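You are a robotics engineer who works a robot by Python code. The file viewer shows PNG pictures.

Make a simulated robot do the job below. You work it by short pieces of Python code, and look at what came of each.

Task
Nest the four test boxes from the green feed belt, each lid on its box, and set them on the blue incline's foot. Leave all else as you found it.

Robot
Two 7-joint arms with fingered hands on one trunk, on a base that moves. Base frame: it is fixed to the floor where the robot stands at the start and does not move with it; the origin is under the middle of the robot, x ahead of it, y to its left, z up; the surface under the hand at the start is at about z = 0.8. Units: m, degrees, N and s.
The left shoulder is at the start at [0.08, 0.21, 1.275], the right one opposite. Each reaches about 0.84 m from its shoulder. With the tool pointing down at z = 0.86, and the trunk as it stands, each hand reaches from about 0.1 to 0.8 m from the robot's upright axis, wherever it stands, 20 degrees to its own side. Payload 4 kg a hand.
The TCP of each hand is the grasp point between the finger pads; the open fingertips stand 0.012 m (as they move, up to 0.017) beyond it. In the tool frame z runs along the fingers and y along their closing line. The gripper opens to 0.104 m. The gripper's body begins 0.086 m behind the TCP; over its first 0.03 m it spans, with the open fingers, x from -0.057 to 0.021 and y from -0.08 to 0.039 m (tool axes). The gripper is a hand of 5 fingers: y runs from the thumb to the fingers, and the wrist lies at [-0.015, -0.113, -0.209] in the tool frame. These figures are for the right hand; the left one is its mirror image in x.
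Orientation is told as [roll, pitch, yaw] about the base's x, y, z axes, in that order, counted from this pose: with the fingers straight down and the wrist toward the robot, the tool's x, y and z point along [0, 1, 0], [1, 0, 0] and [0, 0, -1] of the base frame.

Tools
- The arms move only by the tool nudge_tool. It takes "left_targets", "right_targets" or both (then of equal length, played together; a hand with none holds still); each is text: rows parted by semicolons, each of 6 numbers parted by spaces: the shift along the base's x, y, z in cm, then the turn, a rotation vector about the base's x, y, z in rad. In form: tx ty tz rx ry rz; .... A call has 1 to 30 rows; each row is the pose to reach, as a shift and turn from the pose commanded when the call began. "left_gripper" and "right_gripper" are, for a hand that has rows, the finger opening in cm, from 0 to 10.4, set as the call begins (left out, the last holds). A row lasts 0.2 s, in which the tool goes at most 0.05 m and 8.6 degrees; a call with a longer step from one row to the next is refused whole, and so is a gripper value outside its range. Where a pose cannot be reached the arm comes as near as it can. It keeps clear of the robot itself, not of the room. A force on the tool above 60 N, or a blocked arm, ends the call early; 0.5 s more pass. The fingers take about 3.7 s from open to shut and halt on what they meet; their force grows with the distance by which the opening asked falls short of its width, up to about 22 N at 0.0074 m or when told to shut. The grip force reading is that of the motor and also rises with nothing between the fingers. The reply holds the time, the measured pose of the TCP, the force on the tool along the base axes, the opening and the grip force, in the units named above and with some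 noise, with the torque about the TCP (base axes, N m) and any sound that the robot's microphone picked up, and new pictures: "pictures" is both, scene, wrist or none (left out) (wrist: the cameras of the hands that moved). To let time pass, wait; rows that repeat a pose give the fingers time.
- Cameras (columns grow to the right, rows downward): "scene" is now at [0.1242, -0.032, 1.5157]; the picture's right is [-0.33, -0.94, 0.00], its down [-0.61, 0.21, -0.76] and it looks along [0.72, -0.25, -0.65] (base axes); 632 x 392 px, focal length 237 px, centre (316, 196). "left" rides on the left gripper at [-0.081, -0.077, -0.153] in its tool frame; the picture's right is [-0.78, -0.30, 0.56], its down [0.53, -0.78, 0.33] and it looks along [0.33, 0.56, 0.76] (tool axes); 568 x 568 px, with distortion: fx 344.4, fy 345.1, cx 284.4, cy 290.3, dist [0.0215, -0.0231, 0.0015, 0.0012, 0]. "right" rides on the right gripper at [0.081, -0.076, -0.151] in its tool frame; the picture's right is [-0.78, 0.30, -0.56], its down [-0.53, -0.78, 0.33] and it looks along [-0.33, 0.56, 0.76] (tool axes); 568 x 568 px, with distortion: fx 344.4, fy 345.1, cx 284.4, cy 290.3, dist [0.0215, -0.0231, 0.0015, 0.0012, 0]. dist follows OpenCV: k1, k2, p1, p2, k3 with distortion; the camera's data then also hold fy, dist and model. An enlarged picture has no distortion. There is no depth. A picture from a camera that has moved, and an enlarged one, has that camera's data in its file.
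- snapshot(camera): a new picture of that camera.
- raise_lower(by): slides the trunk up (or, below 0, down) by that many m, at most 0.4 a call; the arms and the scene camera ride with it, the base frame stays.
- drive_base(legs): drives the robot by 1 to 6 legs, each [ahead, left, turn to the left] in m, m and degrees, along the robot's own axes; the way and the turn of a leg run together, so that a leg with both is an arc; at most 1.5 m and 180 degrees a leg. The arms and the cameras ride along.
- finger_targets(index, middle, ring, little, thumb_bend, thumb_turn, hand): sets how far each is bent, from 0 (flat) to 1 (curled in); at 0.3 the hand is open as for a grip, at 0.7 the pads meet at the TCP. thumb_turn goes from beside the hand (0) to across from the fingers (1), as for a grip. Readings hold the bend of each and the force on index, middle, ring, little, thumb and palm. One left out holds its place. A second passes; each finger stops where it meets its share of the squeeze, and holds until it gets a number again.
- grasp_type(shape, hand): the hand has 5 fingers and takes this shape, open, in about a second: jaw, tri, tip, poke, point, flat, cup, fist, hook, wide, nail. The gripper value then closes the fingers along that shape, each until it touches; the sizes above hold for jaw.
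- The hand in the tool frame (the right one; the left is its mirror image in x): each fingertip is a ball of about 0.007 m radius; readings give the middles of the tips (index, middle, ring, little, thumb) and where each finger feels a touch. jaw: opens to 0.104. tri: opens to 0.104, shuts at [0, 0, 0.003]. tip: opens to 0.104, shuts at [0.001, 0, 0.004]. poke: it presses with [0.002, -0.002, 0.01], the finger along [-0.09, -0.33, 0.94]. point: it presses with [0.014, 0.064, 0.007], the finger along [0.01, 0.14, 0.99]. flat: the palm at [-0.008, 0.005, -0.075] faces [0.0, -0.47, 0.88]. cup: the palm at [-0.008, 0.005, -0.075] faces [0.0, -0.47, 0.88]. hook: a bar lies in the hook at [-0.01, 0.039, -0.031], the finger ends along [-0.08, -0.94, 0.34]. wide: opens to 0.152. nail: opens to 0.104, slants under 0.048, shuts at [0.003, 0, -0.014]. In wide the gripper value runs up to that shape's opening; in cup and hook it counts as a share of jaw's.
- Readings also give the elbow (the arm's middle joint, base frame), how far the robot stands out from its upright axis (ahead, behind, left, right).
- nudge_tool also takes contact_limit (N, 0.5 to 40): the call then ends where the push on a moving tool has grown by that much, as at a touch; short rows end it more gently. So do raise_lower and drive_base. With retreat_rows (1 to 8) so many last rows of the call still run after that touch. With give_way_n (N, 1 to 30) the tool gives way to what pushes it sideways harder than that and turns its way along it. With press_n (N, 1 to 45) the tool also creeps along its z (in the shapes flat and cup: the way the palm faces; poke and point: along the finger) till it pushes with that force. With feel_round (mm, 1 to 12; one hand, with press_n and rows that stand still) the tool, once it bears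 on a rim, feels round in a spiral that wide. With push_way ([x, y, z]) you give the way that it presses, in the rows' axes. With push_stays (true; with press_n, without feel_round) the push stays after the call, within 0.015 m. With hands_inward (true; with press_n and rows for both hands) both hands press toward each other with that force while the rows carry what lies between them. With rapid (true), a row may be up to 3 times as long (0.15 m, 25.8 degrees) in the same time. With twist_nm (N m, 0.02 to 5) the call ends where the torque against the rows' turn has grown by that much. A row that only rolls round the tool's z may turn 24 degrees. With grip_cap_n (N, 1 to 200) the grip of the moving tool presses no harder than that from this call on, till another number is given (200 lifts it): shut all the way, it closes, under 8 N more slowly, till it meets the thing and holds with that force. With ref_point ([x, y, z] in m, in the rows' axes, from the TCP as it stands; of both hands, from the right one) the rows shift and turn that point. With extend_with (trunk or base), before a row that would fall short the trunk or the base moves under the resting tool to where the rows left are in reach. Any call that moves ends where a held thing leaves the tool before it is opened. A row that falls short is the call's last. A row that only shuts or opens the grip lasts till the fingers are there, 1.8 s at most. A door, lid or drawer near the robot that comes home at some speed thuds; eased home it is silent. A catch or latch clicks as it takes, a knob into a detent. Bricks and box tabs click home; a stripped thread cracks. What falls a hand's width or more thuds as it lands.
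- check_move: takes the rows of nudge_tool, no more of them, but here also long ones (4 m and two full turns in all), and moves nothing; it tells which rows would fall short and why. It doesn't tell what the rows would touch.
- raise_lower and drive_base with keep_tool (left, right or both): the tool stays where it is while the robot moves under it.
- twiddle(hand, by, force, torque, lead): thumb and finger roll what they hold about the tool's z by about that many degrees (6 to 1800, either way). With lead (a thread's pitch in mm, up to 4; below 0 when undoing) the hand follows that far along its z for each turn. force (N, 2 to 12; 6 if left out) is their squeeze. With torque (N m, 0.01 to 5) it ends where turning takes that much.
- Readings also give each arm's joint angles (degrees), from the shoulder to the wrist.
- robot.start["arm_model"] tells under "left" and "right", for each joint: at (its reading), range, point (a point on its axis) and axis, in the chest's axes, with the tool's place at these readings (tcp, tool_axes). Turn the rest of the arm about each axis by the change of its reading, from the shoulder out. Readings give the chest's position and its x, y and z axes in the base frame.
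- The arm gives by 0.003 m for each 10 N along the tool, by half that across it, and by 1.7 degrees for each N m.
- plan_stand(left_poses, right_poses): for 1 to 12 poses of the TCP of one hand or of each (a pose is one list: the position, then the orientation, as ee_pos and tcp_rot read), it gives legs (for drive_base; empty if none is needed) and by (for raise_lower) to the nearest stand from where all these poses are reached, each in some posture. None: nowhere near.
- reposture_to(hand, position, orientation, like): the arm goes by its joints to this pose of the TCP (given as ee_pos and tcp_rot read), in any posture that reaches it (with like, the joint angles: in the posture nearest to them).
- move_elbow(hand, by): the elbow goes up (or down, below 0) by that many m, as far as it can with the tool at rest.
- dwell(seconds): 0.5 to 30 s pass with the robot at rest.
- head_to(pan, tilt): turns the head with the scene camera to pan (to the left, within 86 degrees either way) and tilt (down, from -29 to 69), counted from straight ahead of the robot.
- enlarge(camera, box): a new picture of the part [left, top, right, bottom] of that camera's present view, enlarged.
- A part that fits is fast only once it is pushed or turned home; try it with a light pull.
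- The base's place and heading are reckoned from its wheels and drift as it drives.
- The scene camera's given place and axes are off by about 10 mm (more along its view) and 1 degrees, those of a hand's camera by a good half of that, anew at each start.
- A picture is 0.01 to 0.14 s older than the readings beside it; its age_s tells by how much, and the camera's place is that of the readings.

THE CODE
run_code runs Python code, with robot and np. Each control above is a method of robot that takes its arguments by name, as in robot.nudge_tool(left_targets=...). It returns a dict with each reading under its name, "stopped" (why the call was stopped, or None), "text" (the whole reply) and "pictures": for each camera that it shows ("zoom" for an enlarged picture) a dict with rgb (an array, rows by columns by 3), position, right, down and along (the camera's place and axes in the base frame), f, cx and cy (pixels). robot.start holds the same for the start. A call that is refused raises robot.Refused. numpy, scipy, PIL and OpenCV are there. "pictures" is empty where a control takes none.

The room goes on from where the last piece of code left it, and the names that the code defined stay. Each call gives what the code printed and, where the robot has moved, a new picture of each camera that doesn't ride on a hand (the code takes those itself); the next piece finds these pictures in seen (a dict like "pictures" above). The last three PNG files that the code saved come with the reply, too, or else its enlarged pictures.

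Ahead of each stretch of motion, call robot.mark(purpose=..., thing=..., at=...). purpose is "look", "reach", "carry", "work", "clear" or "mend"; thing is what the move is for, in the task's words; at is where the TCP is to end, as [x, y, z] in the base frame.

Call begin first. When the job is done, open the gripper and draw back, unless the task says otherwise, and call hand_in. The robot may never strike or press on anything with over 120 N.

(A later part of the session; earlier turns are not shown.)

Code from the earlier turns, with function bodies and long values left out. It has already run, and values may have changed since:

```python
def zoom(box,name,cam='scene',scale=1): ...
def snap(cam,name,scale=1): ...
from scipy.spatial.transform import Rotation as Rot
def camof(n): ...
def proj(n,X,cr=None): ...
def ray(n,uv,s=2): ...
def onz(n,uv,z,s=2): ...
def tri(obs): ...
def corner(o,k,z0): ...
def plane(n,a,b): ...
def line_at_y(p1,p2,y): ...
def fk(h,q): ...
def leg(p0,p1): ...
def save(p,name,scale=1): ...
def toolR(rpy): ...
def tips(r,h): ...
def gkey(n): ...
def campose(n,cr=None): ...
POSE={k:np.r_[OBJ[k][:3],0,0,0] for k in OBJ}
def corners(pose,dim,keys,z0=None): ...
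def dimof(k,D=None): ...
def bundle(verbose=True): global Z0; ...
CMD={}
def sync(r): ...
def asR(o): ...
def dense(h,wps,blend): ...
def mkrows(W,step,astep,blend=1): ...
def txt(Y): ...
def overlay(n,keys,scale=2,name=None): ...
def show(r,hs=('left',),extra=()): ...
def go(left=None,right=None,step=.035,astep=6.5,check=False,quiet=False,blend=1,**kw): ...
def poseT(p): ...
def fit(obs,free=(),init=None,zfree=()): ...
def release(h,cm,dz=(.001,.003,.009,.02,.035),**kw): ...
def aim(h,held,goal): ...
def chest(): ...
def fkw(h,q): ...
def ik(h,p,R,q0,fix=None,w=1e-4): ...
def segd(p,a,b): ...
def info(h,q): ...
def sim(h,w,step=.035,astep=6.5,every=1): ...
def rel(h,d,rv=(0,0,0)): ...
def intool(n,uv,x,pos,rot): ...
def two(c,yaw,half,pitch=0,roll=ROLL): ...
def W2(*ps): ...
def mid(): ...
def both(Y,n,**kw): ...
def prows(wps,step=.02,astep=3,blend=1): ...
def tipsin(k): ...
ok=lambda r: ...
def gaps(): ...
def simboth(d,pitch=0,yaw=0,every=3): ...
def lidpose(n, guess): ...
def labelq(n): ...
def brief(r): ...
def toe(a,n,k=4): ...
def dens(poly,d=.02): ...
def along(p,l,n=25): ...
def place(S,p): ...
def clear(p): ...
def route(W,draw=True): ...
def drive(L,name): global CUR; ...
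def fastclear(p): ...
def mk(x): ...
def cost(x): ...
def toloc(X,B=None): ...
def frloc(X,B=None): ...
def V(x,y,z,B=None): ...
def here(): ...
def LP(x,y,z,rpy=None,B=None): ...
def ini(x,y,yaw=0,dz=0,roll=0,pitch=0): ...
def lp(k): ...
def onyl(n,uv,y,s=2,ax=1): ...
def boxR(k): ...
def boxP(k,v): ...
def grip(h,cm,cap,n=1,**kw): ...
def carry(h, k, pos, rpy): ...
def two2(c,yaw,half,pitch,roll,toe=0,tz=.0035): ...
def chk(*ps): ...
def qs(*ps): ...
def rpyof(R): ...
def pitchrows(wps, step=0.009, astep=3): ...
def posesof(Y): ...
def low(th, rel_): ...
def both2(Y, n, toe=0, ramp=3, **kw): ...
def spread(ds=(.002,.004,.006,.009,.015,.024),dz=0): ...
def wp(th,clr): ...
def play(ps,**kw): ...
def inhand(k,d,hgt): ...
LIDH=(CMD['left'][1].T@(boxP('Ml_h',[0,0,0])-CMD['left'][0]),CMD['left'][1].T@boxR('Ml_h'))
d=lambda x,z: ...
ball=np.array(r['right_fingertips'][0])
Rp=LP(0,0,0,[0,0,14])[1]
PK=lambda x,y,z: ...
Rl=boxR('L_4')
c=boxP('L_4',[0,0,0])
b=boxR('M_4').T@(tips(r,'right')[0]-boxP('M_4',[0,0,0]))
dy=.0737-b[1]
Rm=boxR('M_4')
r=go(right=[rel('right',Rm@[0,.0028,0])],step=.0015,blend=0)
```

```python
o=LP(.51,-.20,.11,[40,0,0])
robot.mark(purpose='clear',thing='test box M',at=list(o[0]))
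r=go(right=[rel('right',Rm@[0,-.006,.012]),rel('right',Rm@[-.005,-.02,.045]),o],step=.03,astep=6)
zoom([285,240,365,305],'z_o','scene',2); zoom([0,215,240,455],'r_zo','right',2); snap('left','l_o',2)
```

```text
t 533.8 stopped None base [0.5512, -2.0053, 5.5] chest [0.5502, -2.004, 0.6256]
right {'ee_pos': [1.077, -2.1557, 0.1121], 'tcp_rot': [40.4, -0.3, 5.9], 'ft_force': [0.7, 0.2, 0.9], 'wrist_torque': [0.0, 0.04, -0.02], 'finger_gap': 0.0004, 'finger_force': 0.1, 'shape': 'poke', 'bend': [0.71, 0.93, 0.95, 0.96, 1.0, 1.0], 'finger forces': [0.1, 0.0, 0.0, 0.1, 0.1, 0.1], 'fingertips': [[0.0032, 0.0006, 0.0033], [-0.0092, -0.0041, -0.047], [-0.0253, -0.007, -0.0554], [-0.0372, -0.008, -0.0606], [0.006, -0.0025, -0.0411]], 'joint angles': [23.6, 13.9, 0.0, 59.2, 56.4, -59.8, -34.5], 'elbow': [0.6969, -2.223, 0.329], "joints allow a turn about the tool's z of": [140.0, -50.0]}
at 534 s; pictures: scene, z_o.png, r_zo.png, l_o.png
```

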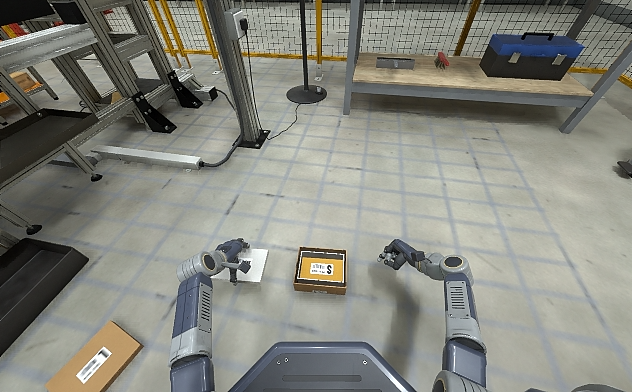

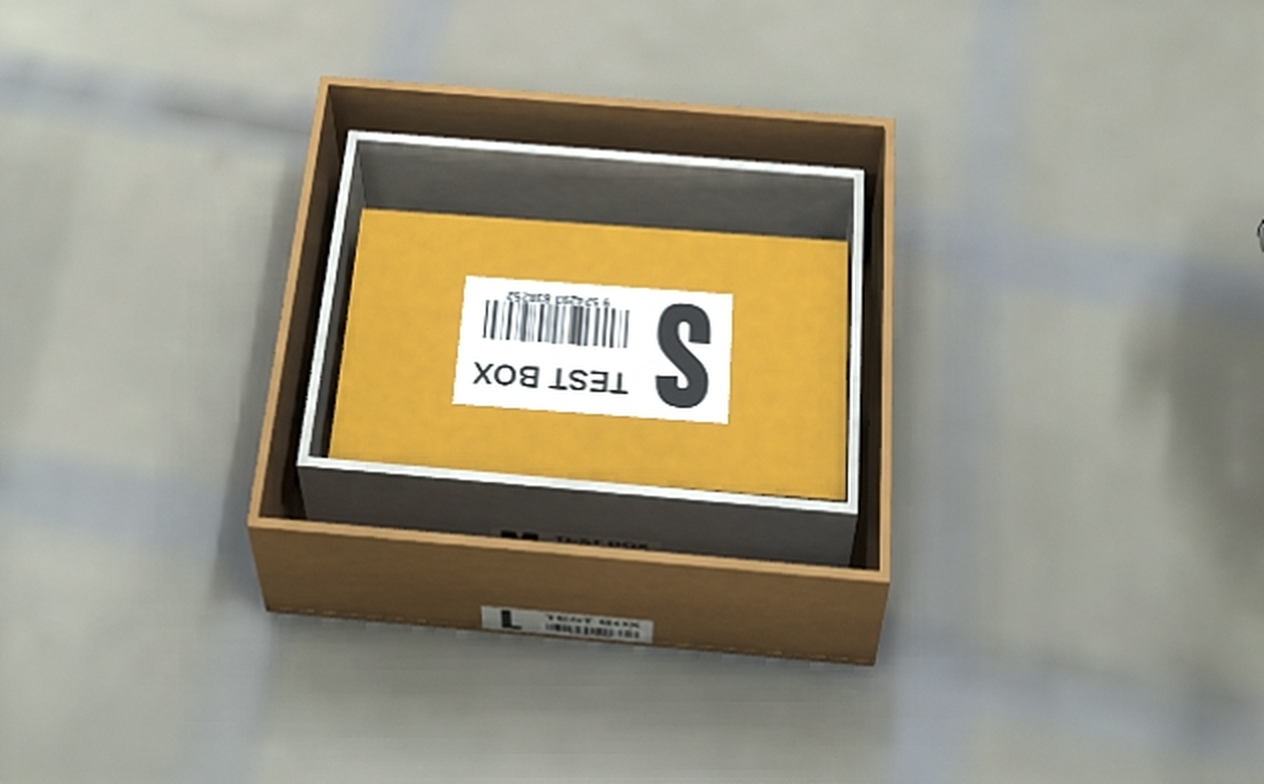

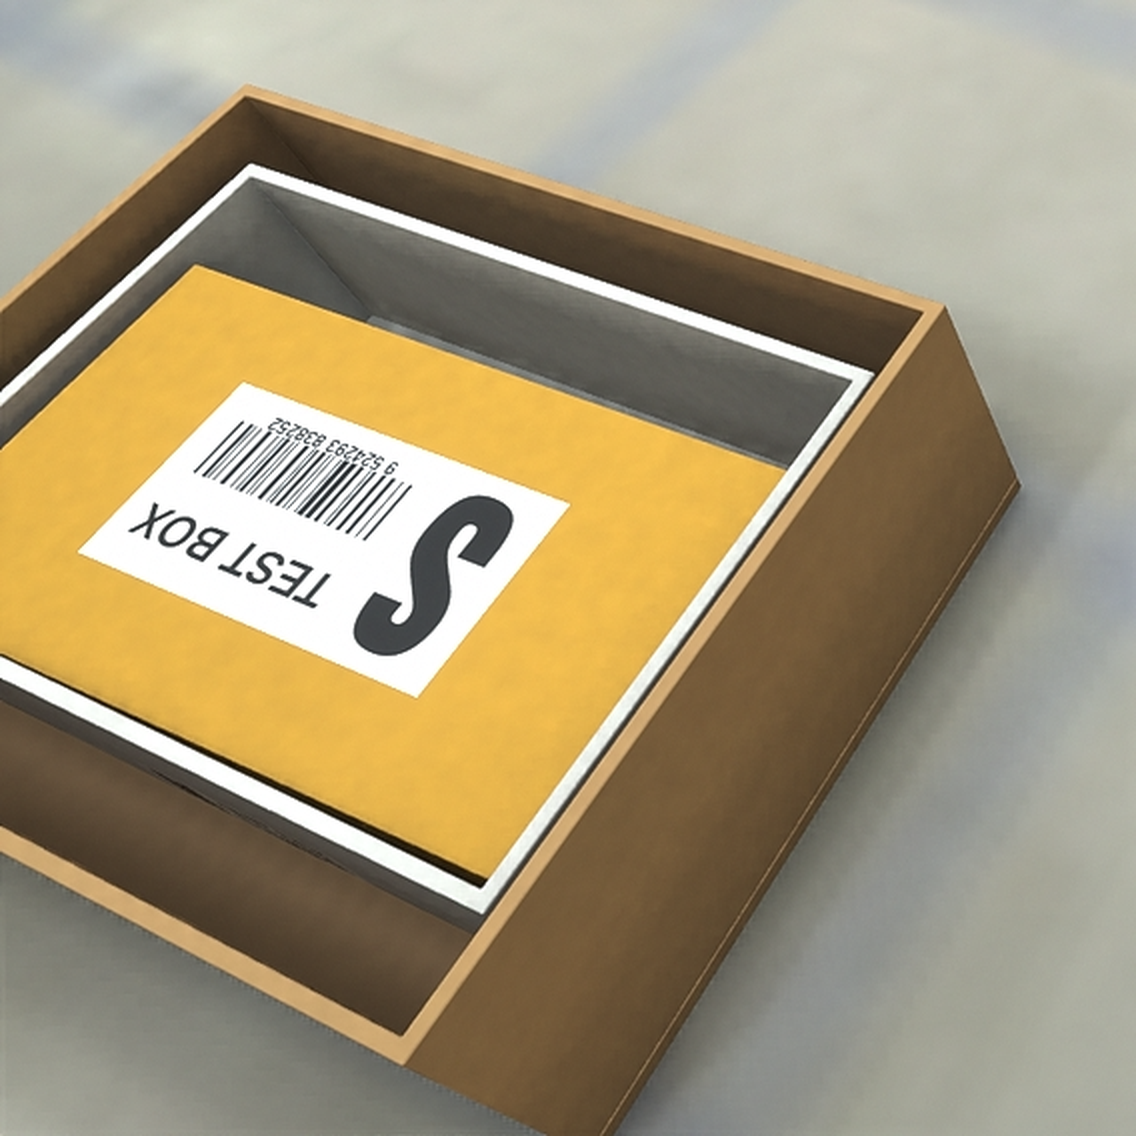

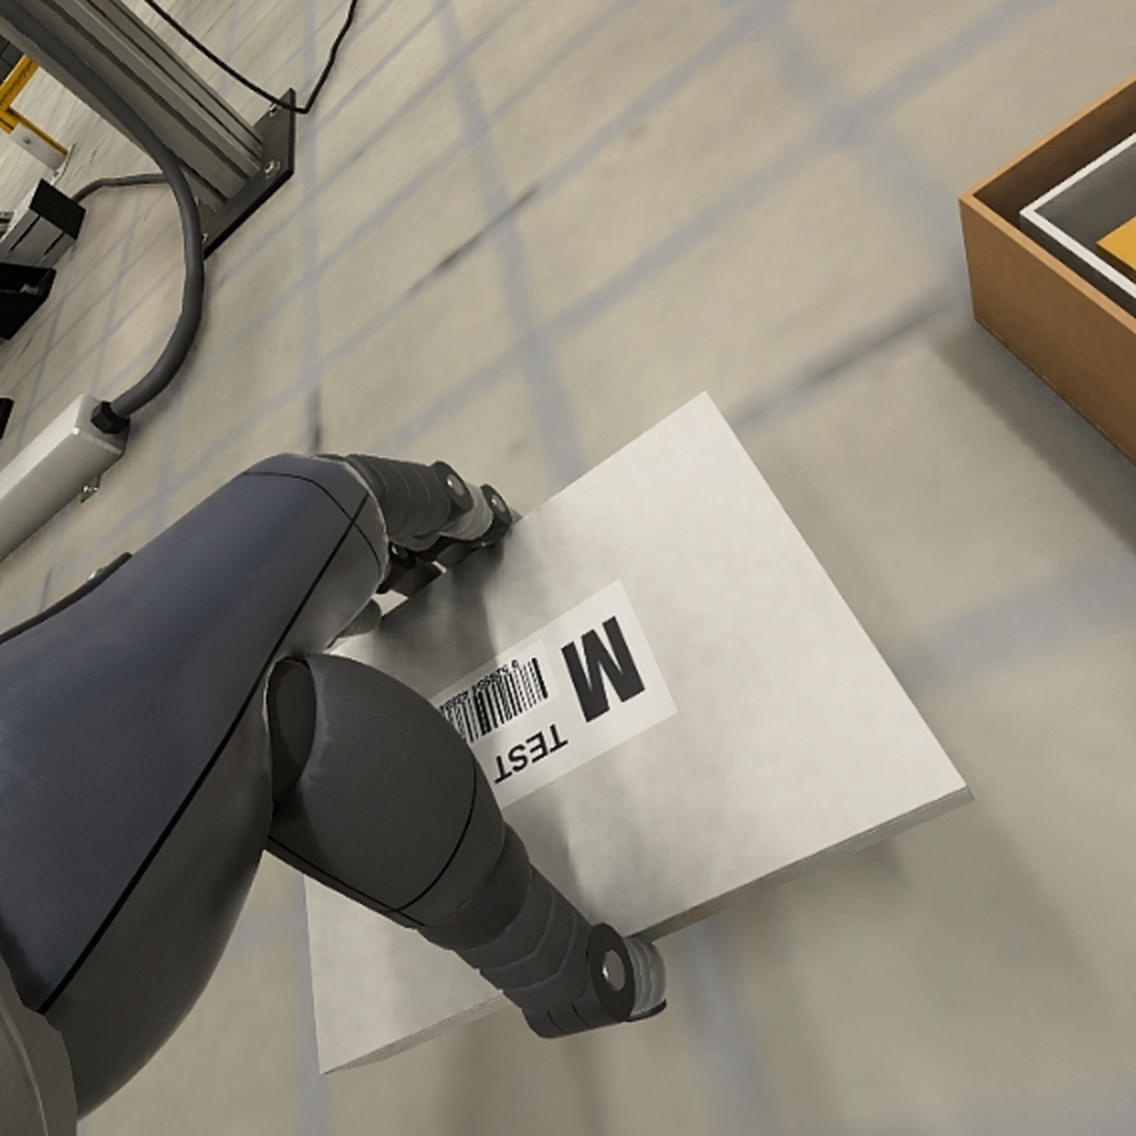

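```python
fit({'M_4':{'z_o':{'tFL':(349,130),'tFR':(864,170),'tNR':(857,515),'tNL':(298,465)},'r_zo':{'tFL':(250,163),'tFR':(874,372),'tNR':(482,914)}},
     'L_4':{'z_o':{'tFL':(322,77),'tFR':(894,119),'tNR':(890,583),'tNL':(248,527)},'r_zo':{'tFL':(246,84),'tFR':(947,304),'tNR':(403,1066),'bFR':(1022,485)}}})
Rl=boxR('L_4'); c=boxP('L_4',[0,0,0]); print(Rl.T@(boxP('M_4',[0,0,0])-c))
for nm,a,b in [('lab FL',(466,275),(243,381)),('lab FR',(733,294),(571,503)),('lab NR',(728,424),(417,698)),('lab NL',(453,403),(78,551)),('M FL',(349,130),(250,163)),('M NR',(857,515),(482,914))]:
    X,e=tri([('z_o',a,2),('r_zo',b,2)]); print(nm,X[2].round(4))
pl=CMD['left']; cl=pl[0]+pl[1]@LIDH[0]; e=Rot.from_matrix(pl[1]@LIDH[1]).as_euler('xyz'); POSE['Ml_h']=np.array([cl[0],cl[1],e[2],cl[2],e[0],e[1]])
m=boxP('M_4',[0,0,0]); ym=np.degrees(POSE['M_4'][2])
p1=carry('left','Ml_h',[m[0],m[1]+.03,.082],[0,0,ym]); p2=carry('left','Ml_h',[m[0],m[1],.068],[0,0,ym])
robot.mark(purpose='mend',thing='lid of test box M',at=list(p2[0]-[0,0,.02]))
r=go(left=[p1,p2],step=.018,astep=4)
snap('left','l_p',2); zoom([0,215,240,455],'r_zp','right',2); zoom([280,235,370,305],'z_p','scene',2)
```

```text
[('M_4', 'z_o', 1.2), ('M_4', 'r_zo', 0.9), ('L_4', 'z_o', 1.9), ('L_4', 'r_zo', 0.8)]
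M_4 [ 1.0657 -1.9568  0.0034] rpy [-0.01 -0.03  0.11] sd [0.0008 0.0007 0.0002] [0.05 0.06 0.1 ]
L_4 [ 1.0621 -1.9561 -0.0008] rpy [-0.08 -0.    0.17] sd [0.0008 0.0007 0.0002] [0.05 0.05 0.09]
[ 0.0036 -0.0007  0.0042]
lab FL 0.0514
lab FR 0.0514
lab NR 0.0511
lab NL 0.0513
M FL 0.054
M NR 0.0538
t 537.7 stopped None base [0.5512, -2.0053, 5.5] chest [0.5517, -2.0039, 0.6267]
left {'ee_pos': [1.0688, -1.9617, 0.0824], 'tcp_rot': [-2.8, -1.0, 0.2], 'ft_force': [0.1, -0.1, -0.4], 'wrist_torque': [-0.02, 0.0, 0.01], 'finger_gap': 0.1171, 'finger_force': 6.9, 'shape': 'wide', 'bend': [0.28, 0.28, 0.27, 0.33, 0.07, 0.97], 'finger forces': [6.3, 1.5, 0.0, 0.1, 8.0, 0.1], 'fingertips': [[-0.0059, 0.0631, 0.0004], [0.0115, 0.0632, 0.0024], [0.0274, 0.0643, -0.003], [0.0426, 0.0551, -0.0175], [-0.0002, -0.0654, -0.002]], 'touch': [[-0.0062, 0.0578, -0.0075], [0.0109, 0.057, 0.0018], None, None, [-0.0006, -0.0593, -0.0067]], 'joint angles': [-28.4, 18.5, -1.2, 58.8, -18.3, -42.4, 35.1], 'elbow': [0.6794, -1.8163, 0.3363], "joints allow a turn about the tool's z of": [100.0, -80.0]}
at 538 s; pictures: scene, l_p.png, r_zp.png, z_p.png
```

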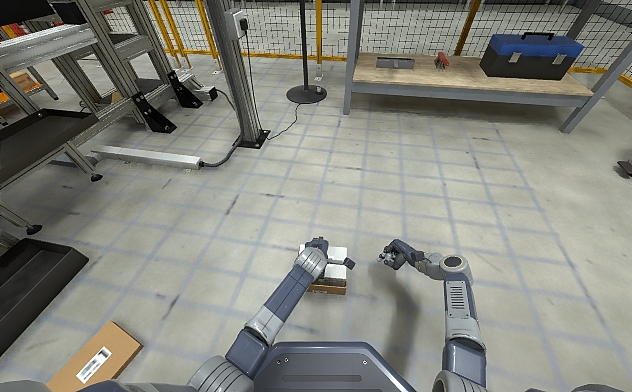

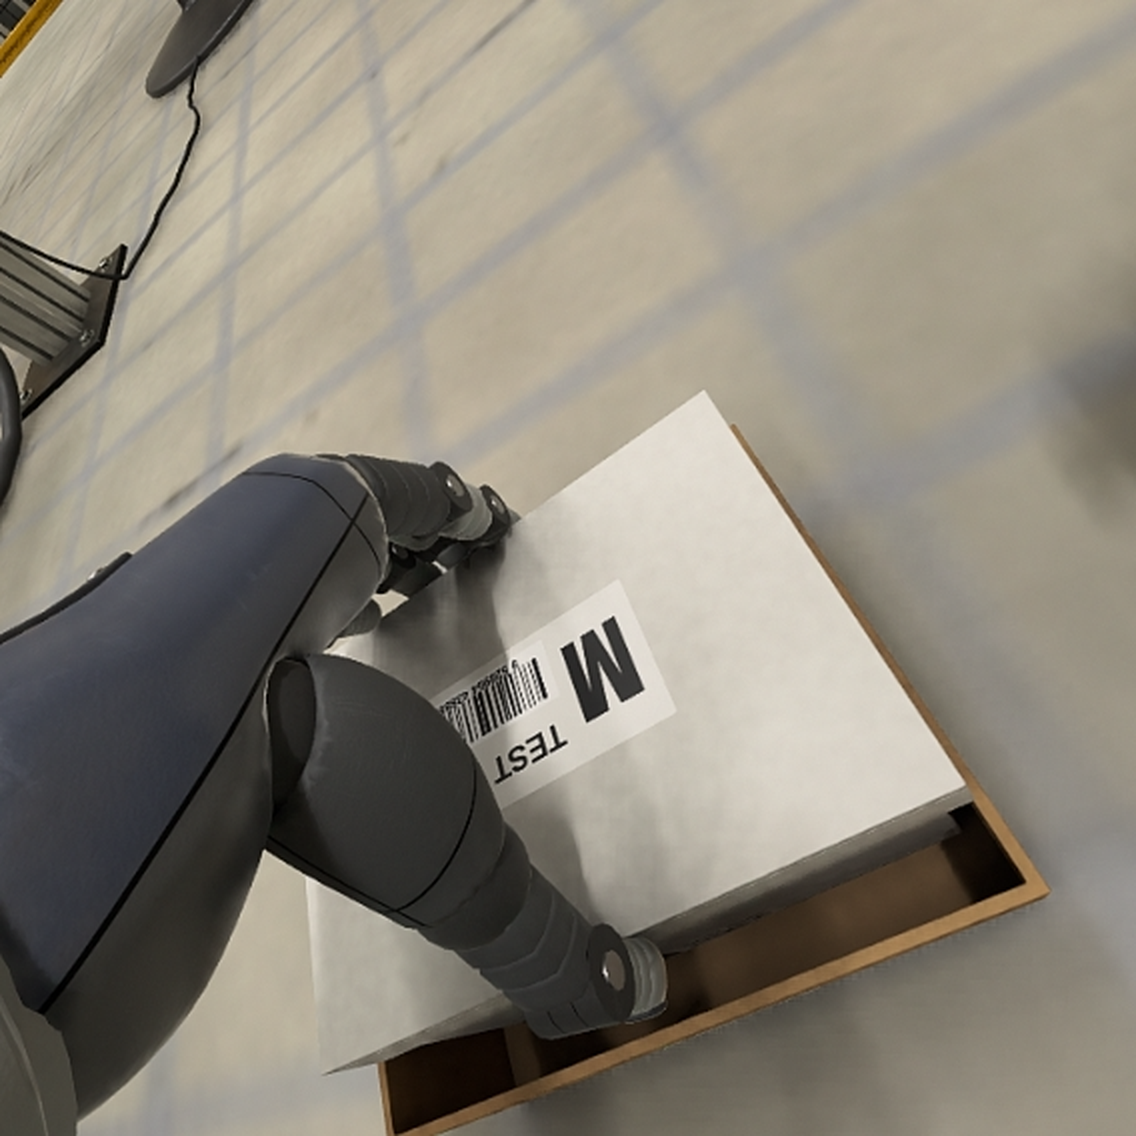

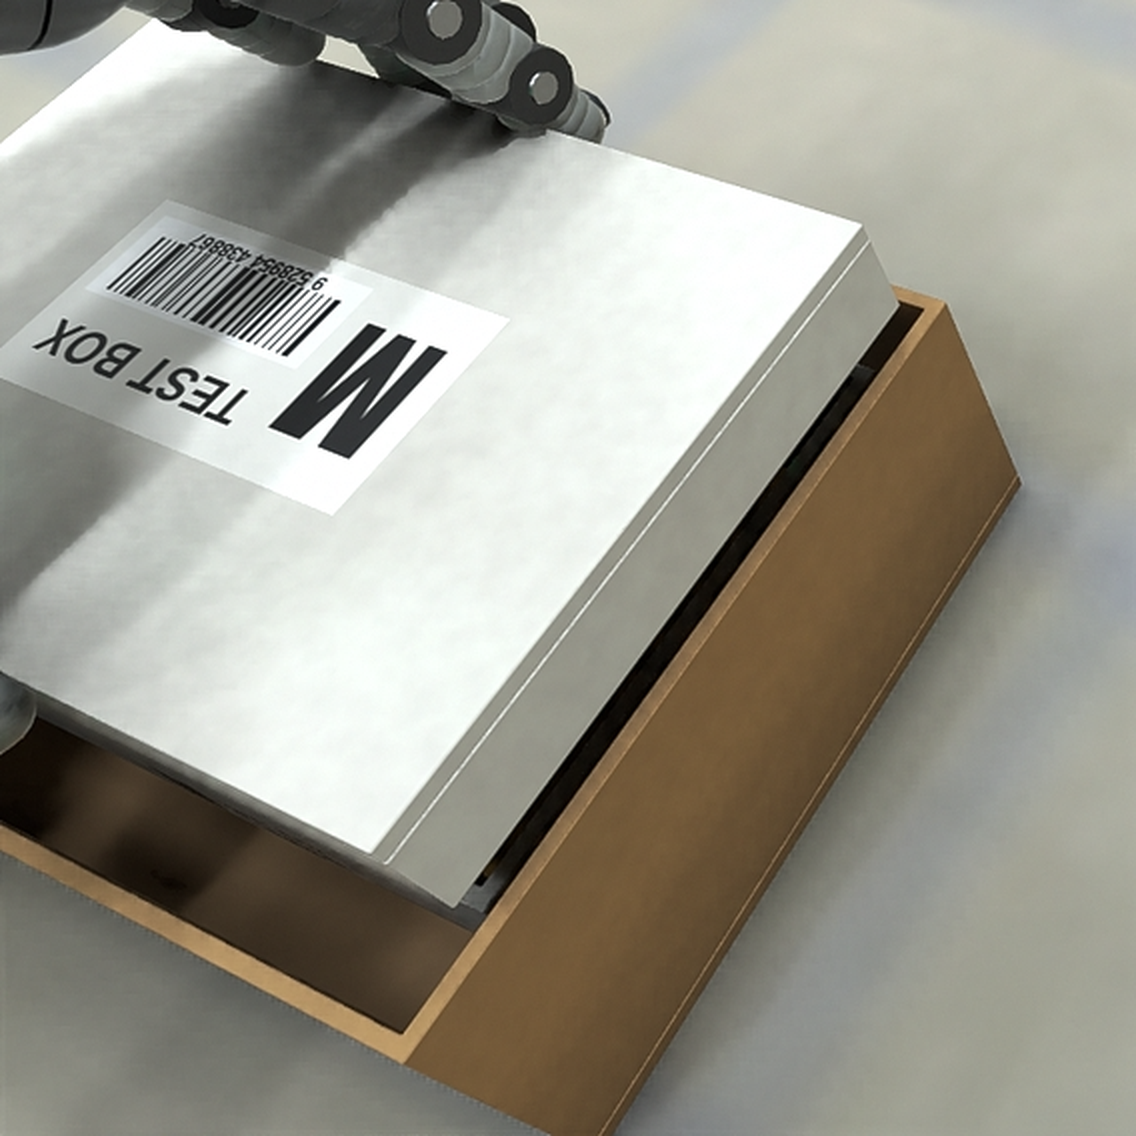

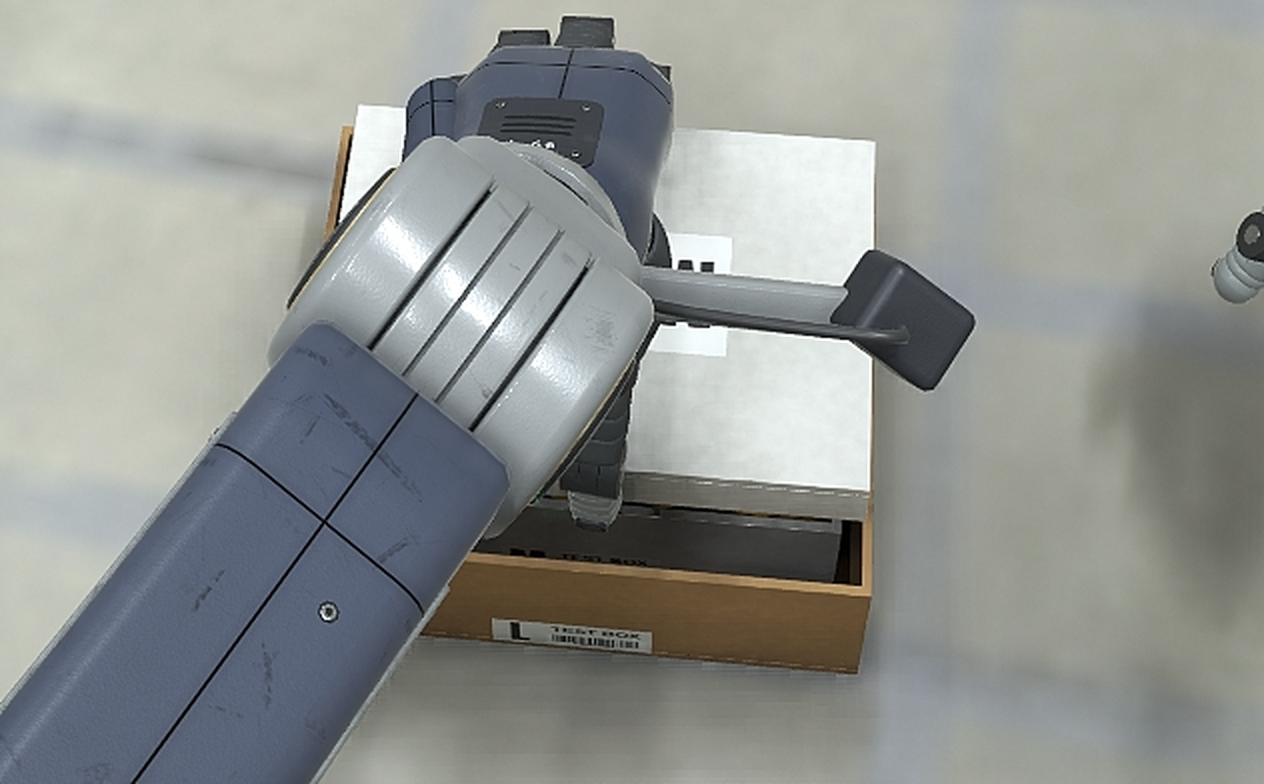

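```python
OBS={'M_4':{'z_o':{'tFL':(349,130),'tFR':(864,170),'tNR':(857,515),'tNL':(298,465)},'r_zo':{'tFL':(250,163),'tFR':(874,372),'tNR':(482,914)},'r_zp':{'tNR':(482,914)},'z_p':{'tNR':(842,533)},'l_p':{'tNR':(962,831)}},
     'L_4':{'z_o':{'tFL':(322,77),'tFR':(894,119),'tNR':(890,583),'tNL':(248,527)},'r_zo':{'tFL':(246,84),'tFR':(947,304),'tNR':(403,1066),'bFR':(1022,485)},
            'r_zp':{'tFR':(947,301),'tNR':(404,1064),'bFR':(1022,483)},'z_p':{'tFL':(343,126),'tNR':(871,595),'bNR':(858,673)},'l_p':{'tFR':(735,425),'tNR':(1050,891)}},
     'Ml_h':{'l_p':{'tFR':(704,390),'tNR':(966,785),'tNL':(324,1074)},'r_zp':{'tFR':(862,224),'tNR':(371,854),'bNR':(455,909),'bFR':(899,304)},'z_p':{'tFL':(357,104),'tFR':(875,141),'tNR':(870,492)}}}
fit(OBS,free=['Ml_h'])
Rm=boxR('M_4'); m=boxP('M_4',[0,0,0]); print(Rm.T@(boxP('Ml_h',[0,0,0])-m))
Rl=boxR('L_4'); c=boxP('L_4',[0,0,0]); print([(Rl.T@(t-c)).round(4) for t in tips(r,'left')])
```

```text
[('M_4', 'z_o', 1.3), ('M_4', 'r_zo', 1.4), ('M_4', 'r_zp', 0.3), ('M_4', 'z_p', 0.5), ('M_4', 'l_p', 19.0), ('L_4', 'z_o', 2.5), ('L_4', 'r_zo', 0.8), ('L_4', 'r_zp', 1.3), ('L_4', 'z_p', 1.1), ('L_4', 'l_p', 1.6), ('Ml_h', 'l_p', 1.0), ('Ml_h', 'r_zp', 2.0), ('Ml_h', 'z_p', 1.6)]
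M_4 [ 1.0651 -1.9572  0.0035] rpy [-0.01 -0.05  0.08] sd [0.0005 0.0005 0.0002] [0.05 0.06 0.09]
L_4 [ 1.0618 -1.9562 -0.0011] rpy [-0.11  0.02  0.17] sd [0.0005 0.0005 0.0002] [0.05 0.05 0.07]
Ml_h [ 1.0676 -1.9592  0.0683] rpy [-0.74 -0.1   0.01] sd [0.0005 0.0005 0.0004] [0.19 0.18 0.1 ]
[ 0.0026 -0.0019  0.0648]
[array([ 0.07  , -0.0115,  0.0845]), array([0.0702, 0.0057, 0.0817]), array([0.0712, 0.0219, 0.0863]), array([0.0617, 0.0377, 0.0999]), array([-0.0585, -0.0058,  0.0843])]
at 538 s; pictures: none, as the robot has not moved
```

```python
del OBS['M_4']['l_p']; fit(OBS,free=['Ml_h'])
Rm=boxR('M_4'); m=boxP('M_4',[0,0,0]); ym=np.degrees(POSE['M_4'][2]); print(Rm.T@(boxP('Ml_h',[0,0,0])-m))
p1=carry('left','Ml_h',[m[0]+.0003,m[1],.065],[0,-.6,ym]); p2=carry('left','Ml_h',[m[0]+.0003,m[1],.0575],[0,-1.5,ym])
r=go(left=[p1,p2],step=.003,astep=1)
snap('left','l_q',2); zoom([0,215,240,455],'r_zq','right',2); zoom([280,235,370,305],'z_q','scene',2)
```

```text
[('M_4', 'z_o', 1.0), ('M_4', 'r_zo', 0.9), ('M_4', 'r_zp', 1.3), ('M_4', 'z_p', 0.8), ('L_4', 'z_o', 2.4), ('L_4', 'r_zo', 0.4), ('L_4', 'r_zp', 1.3), ('L_4', 'z_p', 1.1), ('L_4', 'l_p', 1.0), ('Ml_h', 'l_p', 0.8), ('Ml_h', 'r_zp', 1.9), ('Ml_h', 'z_p', 1.6)]
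M_4 [ 1.0653 -1.9572  0.0035] rpy [ 0.   -0.07  0.09] sd [0.0005 0.0005 0.0002] [0.05 0.06 0.09]
L_4 [ 1.0619 -1.9562 -0.0011] rpy [-0.13  0.03  0.16] sd [0.0005 0.0005 0.0002] [0.05 0.05 0.07]
Ml_h [ 1.0675 -1.9592  0.0683] rpy [-0.72 -0.09  0.04] sd [0.0005 0.0005 0.0004] [0.19 0.18 0.09]
[ 0.0024 -0.0021  0.0648]
t 539.4 stopped None base [0.5512, -2.0053, 5.5] chest [0.5517, -2.0039, 0.6267]
left {'ee_pos': [1.0669, -1.9594, 0.0712], 'tcp_rot': [-2.2, -2.2, 0.2], 'ft_force': [0.8, -0.1, -0.6], 'wrist_torque': [-0.04, 0.02, 0.01], 'finger_gap': 0.1163, 'finger_force': 6.9, 'shape': 'wide', 'bend': [0.28, 0.28, 0.27, 0.33, 0.07, 0.97], 'finger forces': [5.7, 1.6, 0.1, 0.0, 7.4, 0.0], 'fingertips': [[-0.0074, 0.0641, 0.0002], [0.0115, 0.0632, 0.0024], [0.0274, 0.0643, -0.003], [0.0426, 0.0551, -0.0175], [0.001, -0.0653, -0.0018]], 'touch': [[-0.0071, 0.0565, -0.0073], [0.0111, 0.0571, 0.0024], None, None, [0.001, -0.0589, -0.0066]], 'joint angles': [-28.6, 17.5, -1.3, 57.6, -21.2, -39.6, 37.6], 'elbow': [0.6754, -1.8172, 0.335], "joints allow a turn about the tool's z of": [100.0, -70.0]}
at 539 s; pictures: scene, l_q.png, r_zq.png, z_q.png
```

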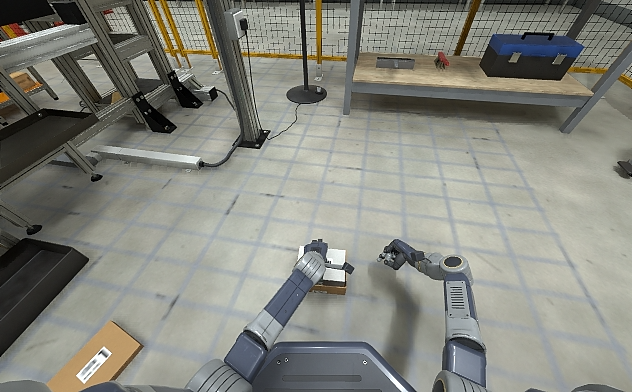

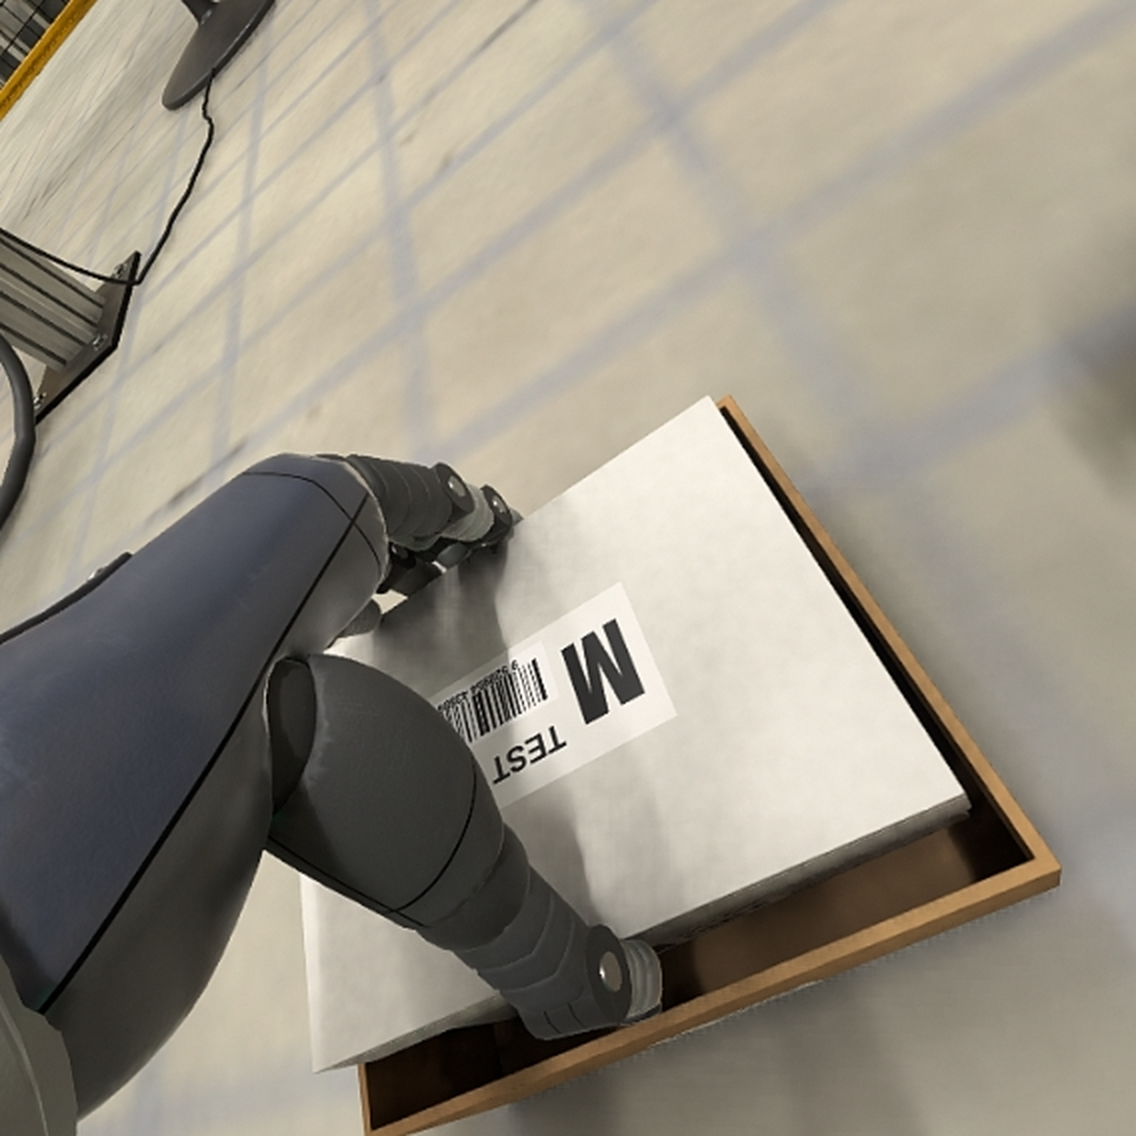

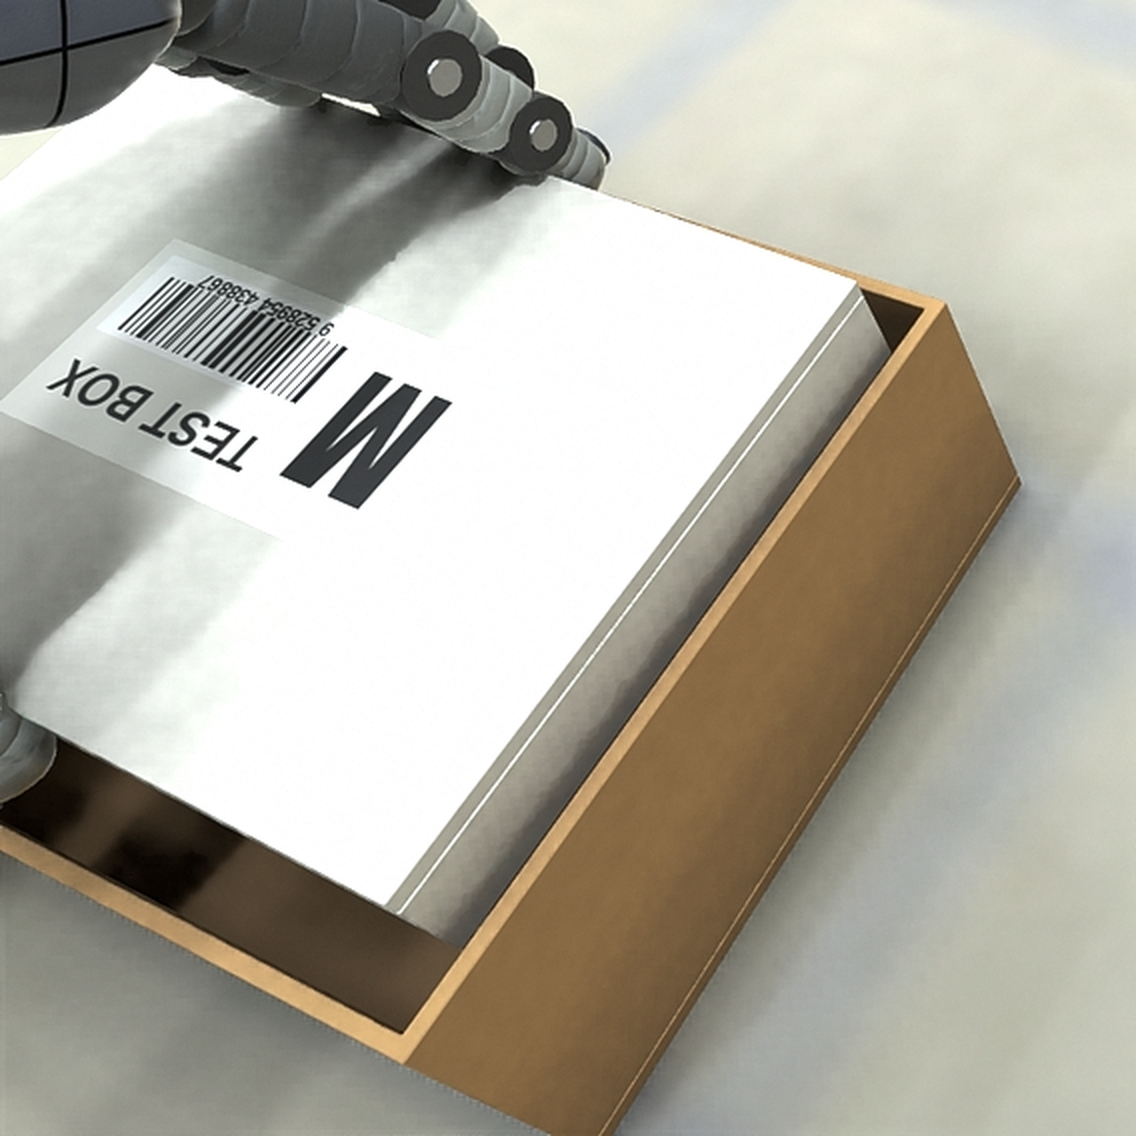

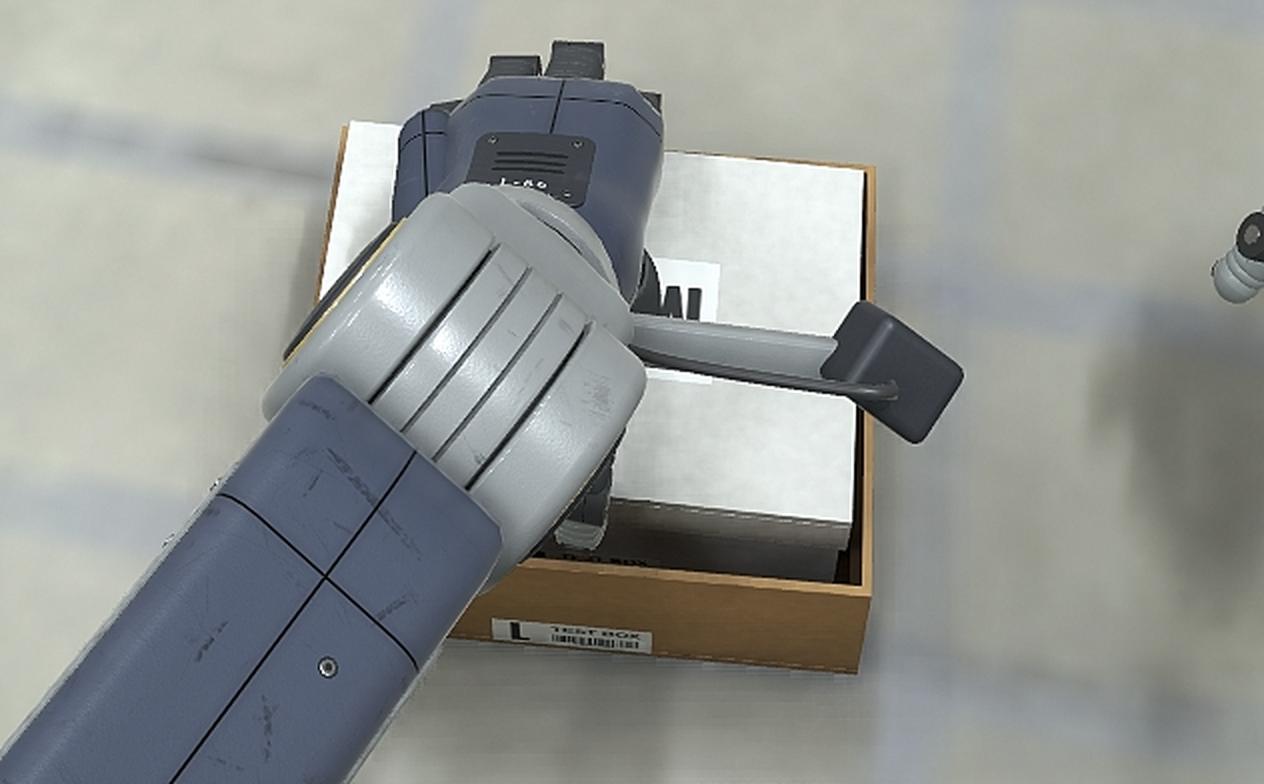

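```python
OBS['Ml_h']={'l_q':{'tFR':(710,395),'tNR':(964,793),'tNL':(315,1073)},'r_zq':{'tFR':(856,280),'tNR':(386,906)},'z_q':{'tFL':(349,121),'tFR':(863,170),'tNR':(851,523),'bNR':(847,551)}}
OBS['L_4'].update({'l_q':{'tFR':(729,395),'tNR':(1061,869)},'r_zq':{'tFR':(947,301),'tNR':(404,1064),'bFR':(1022,483)},'z_q':{'tFL':(343,126),'tFR':(876,166),'tNR':(871,595),'bNR':(858,673)}})
fit(OBS,free=['Ml_h'])
def lidrep(lk='Ml_h',bk='M_4'):
    Rm=boxR(bk); m=boxP(bk,[0,0,0]); print('centre',(Rm.T@(boxP(lk,[0,0,0])-m)).round(4))
    for k in('FL','FR','NL','NR'):
        print(k,((Rm.T@(corners(POSE[lk],dimof(lk),{'b'+k:0})[0]-corners(POSE[bk],dimof(bk),{'t'+k:0})[0]))*1000).round(1))
lidrep()
```

```text
[('M_4', 'z_o', 1.1), ('M_4', 'r_zo', 0.8), ('M_4', 'r_zp', 1.5), ('M_4', 'z_p', 0.8), ('L_4', 'z_o', 2.5), ('L_4', 'r_zo', 0.4), ('L_4', 'r_zp', 0.9), ('L_4', 'z_p', 0.9), ('L_4', 'l_p', 0.4), ('L_4', 'l_q', 1.1), ('L_4', 'r_zq', 0.9), ('L_4', 'z_q', 0.9), ('Ml_h', 'l_q', 1.8), ('Ml_h', 'r_zq', 1.1), ('Ml_h', 'z_q', 1.6)]
M_4 [ 1.0653 -1.9574  0.0035] rpy [ 0.   -0.09  0.08] sd [0.0004 0.0004 0.0002] [0.05 0.06 0.08]
L_4 [ 1.0619 -1.9564 -0.0012] rpy [-0.15  0.04  0.14] sd [0.0004 0.0004 0.0002] [0.05 0.05 0.06]
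Ml_h [ 1.0651 -1.9553  0.0578] rpy [ 0.94 -1.33 -0.59] sd [0.0004 0.0004 0.0004] [0.2 0.2 0.1]
centre [-0.0001  0.0021  0.0542]
FL [5.2 5.7 6.2]
FR [ 3.3 -2.9  3.5]
NL [-3.6  7.1  3.7]
NR [-5.5 -1.5  1. ]
at 539 s; pictures: none, as the robot has not moved
```

```python
m=boxP('M_4',[0,0,0])
p2=carry('left','Ml_h',[m[0]+.0001,m[1]+.0004,.0545],[.3,-1.2,ym-.15])
p1=(p2[0]+[0,0,.003],p2[1])
r=go(left=[p1,p2],step=.0015,astep=.6,blend=0)
snap('left','l_r',2); zoom([0,215,240,455],'r_zr','right',2); zoom([280,235,370,305],'z_r','scene',2)
```

```text
t 540.5 stopped None base [0.5512, -2.0053, 5.5] chest [0.5515, -2.0039, 0.6268]
left {'ee_pos': [1.0684, -1.9605, 0.0697], 'tcp_rot': [-2.8, -2.6, 0.7], 'ft_force': [-1.6, 0.4, 3.1], 'wrist_torque': [0.03, -0.18, -0.02], 'finger_gap': 0.1152, 'finger_force': 6.9, 'shape': 'wide', 'bend': [0.28, 0.28, 0.27, 0.33, 0.11, 0.97], 'finger forces': [6.3, 4.9, 0.0, 0.1, 8.5, 0.0], 'fingertips': [[-0.0058, 0.0637, 0.0004], [0.0115, 0.0632, 0.0024], [0.0274, 0.0643, -0.003], [0.0426, 0.0551, -0.0175], [-0.0006, -0.0655, -0.0016]], 'touch': [[-0.0075, 0.057, -0.0074], [0.0141, 0.0619, 0.0069], None, None, [-0.0012, -0.0589, -0.0078]], 'joint angles': [-28.9, 17.8, -1.2, 56.6, -21.8, -38.8, 38.9], 'elbow': [0.6762, -1.8145, 0.3346], "joints allow a turn about the tool's z of": [100.0, -70.0]}
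at 541 s; pictures: scene, l_r.png, r_zr.png, z_r.png
```

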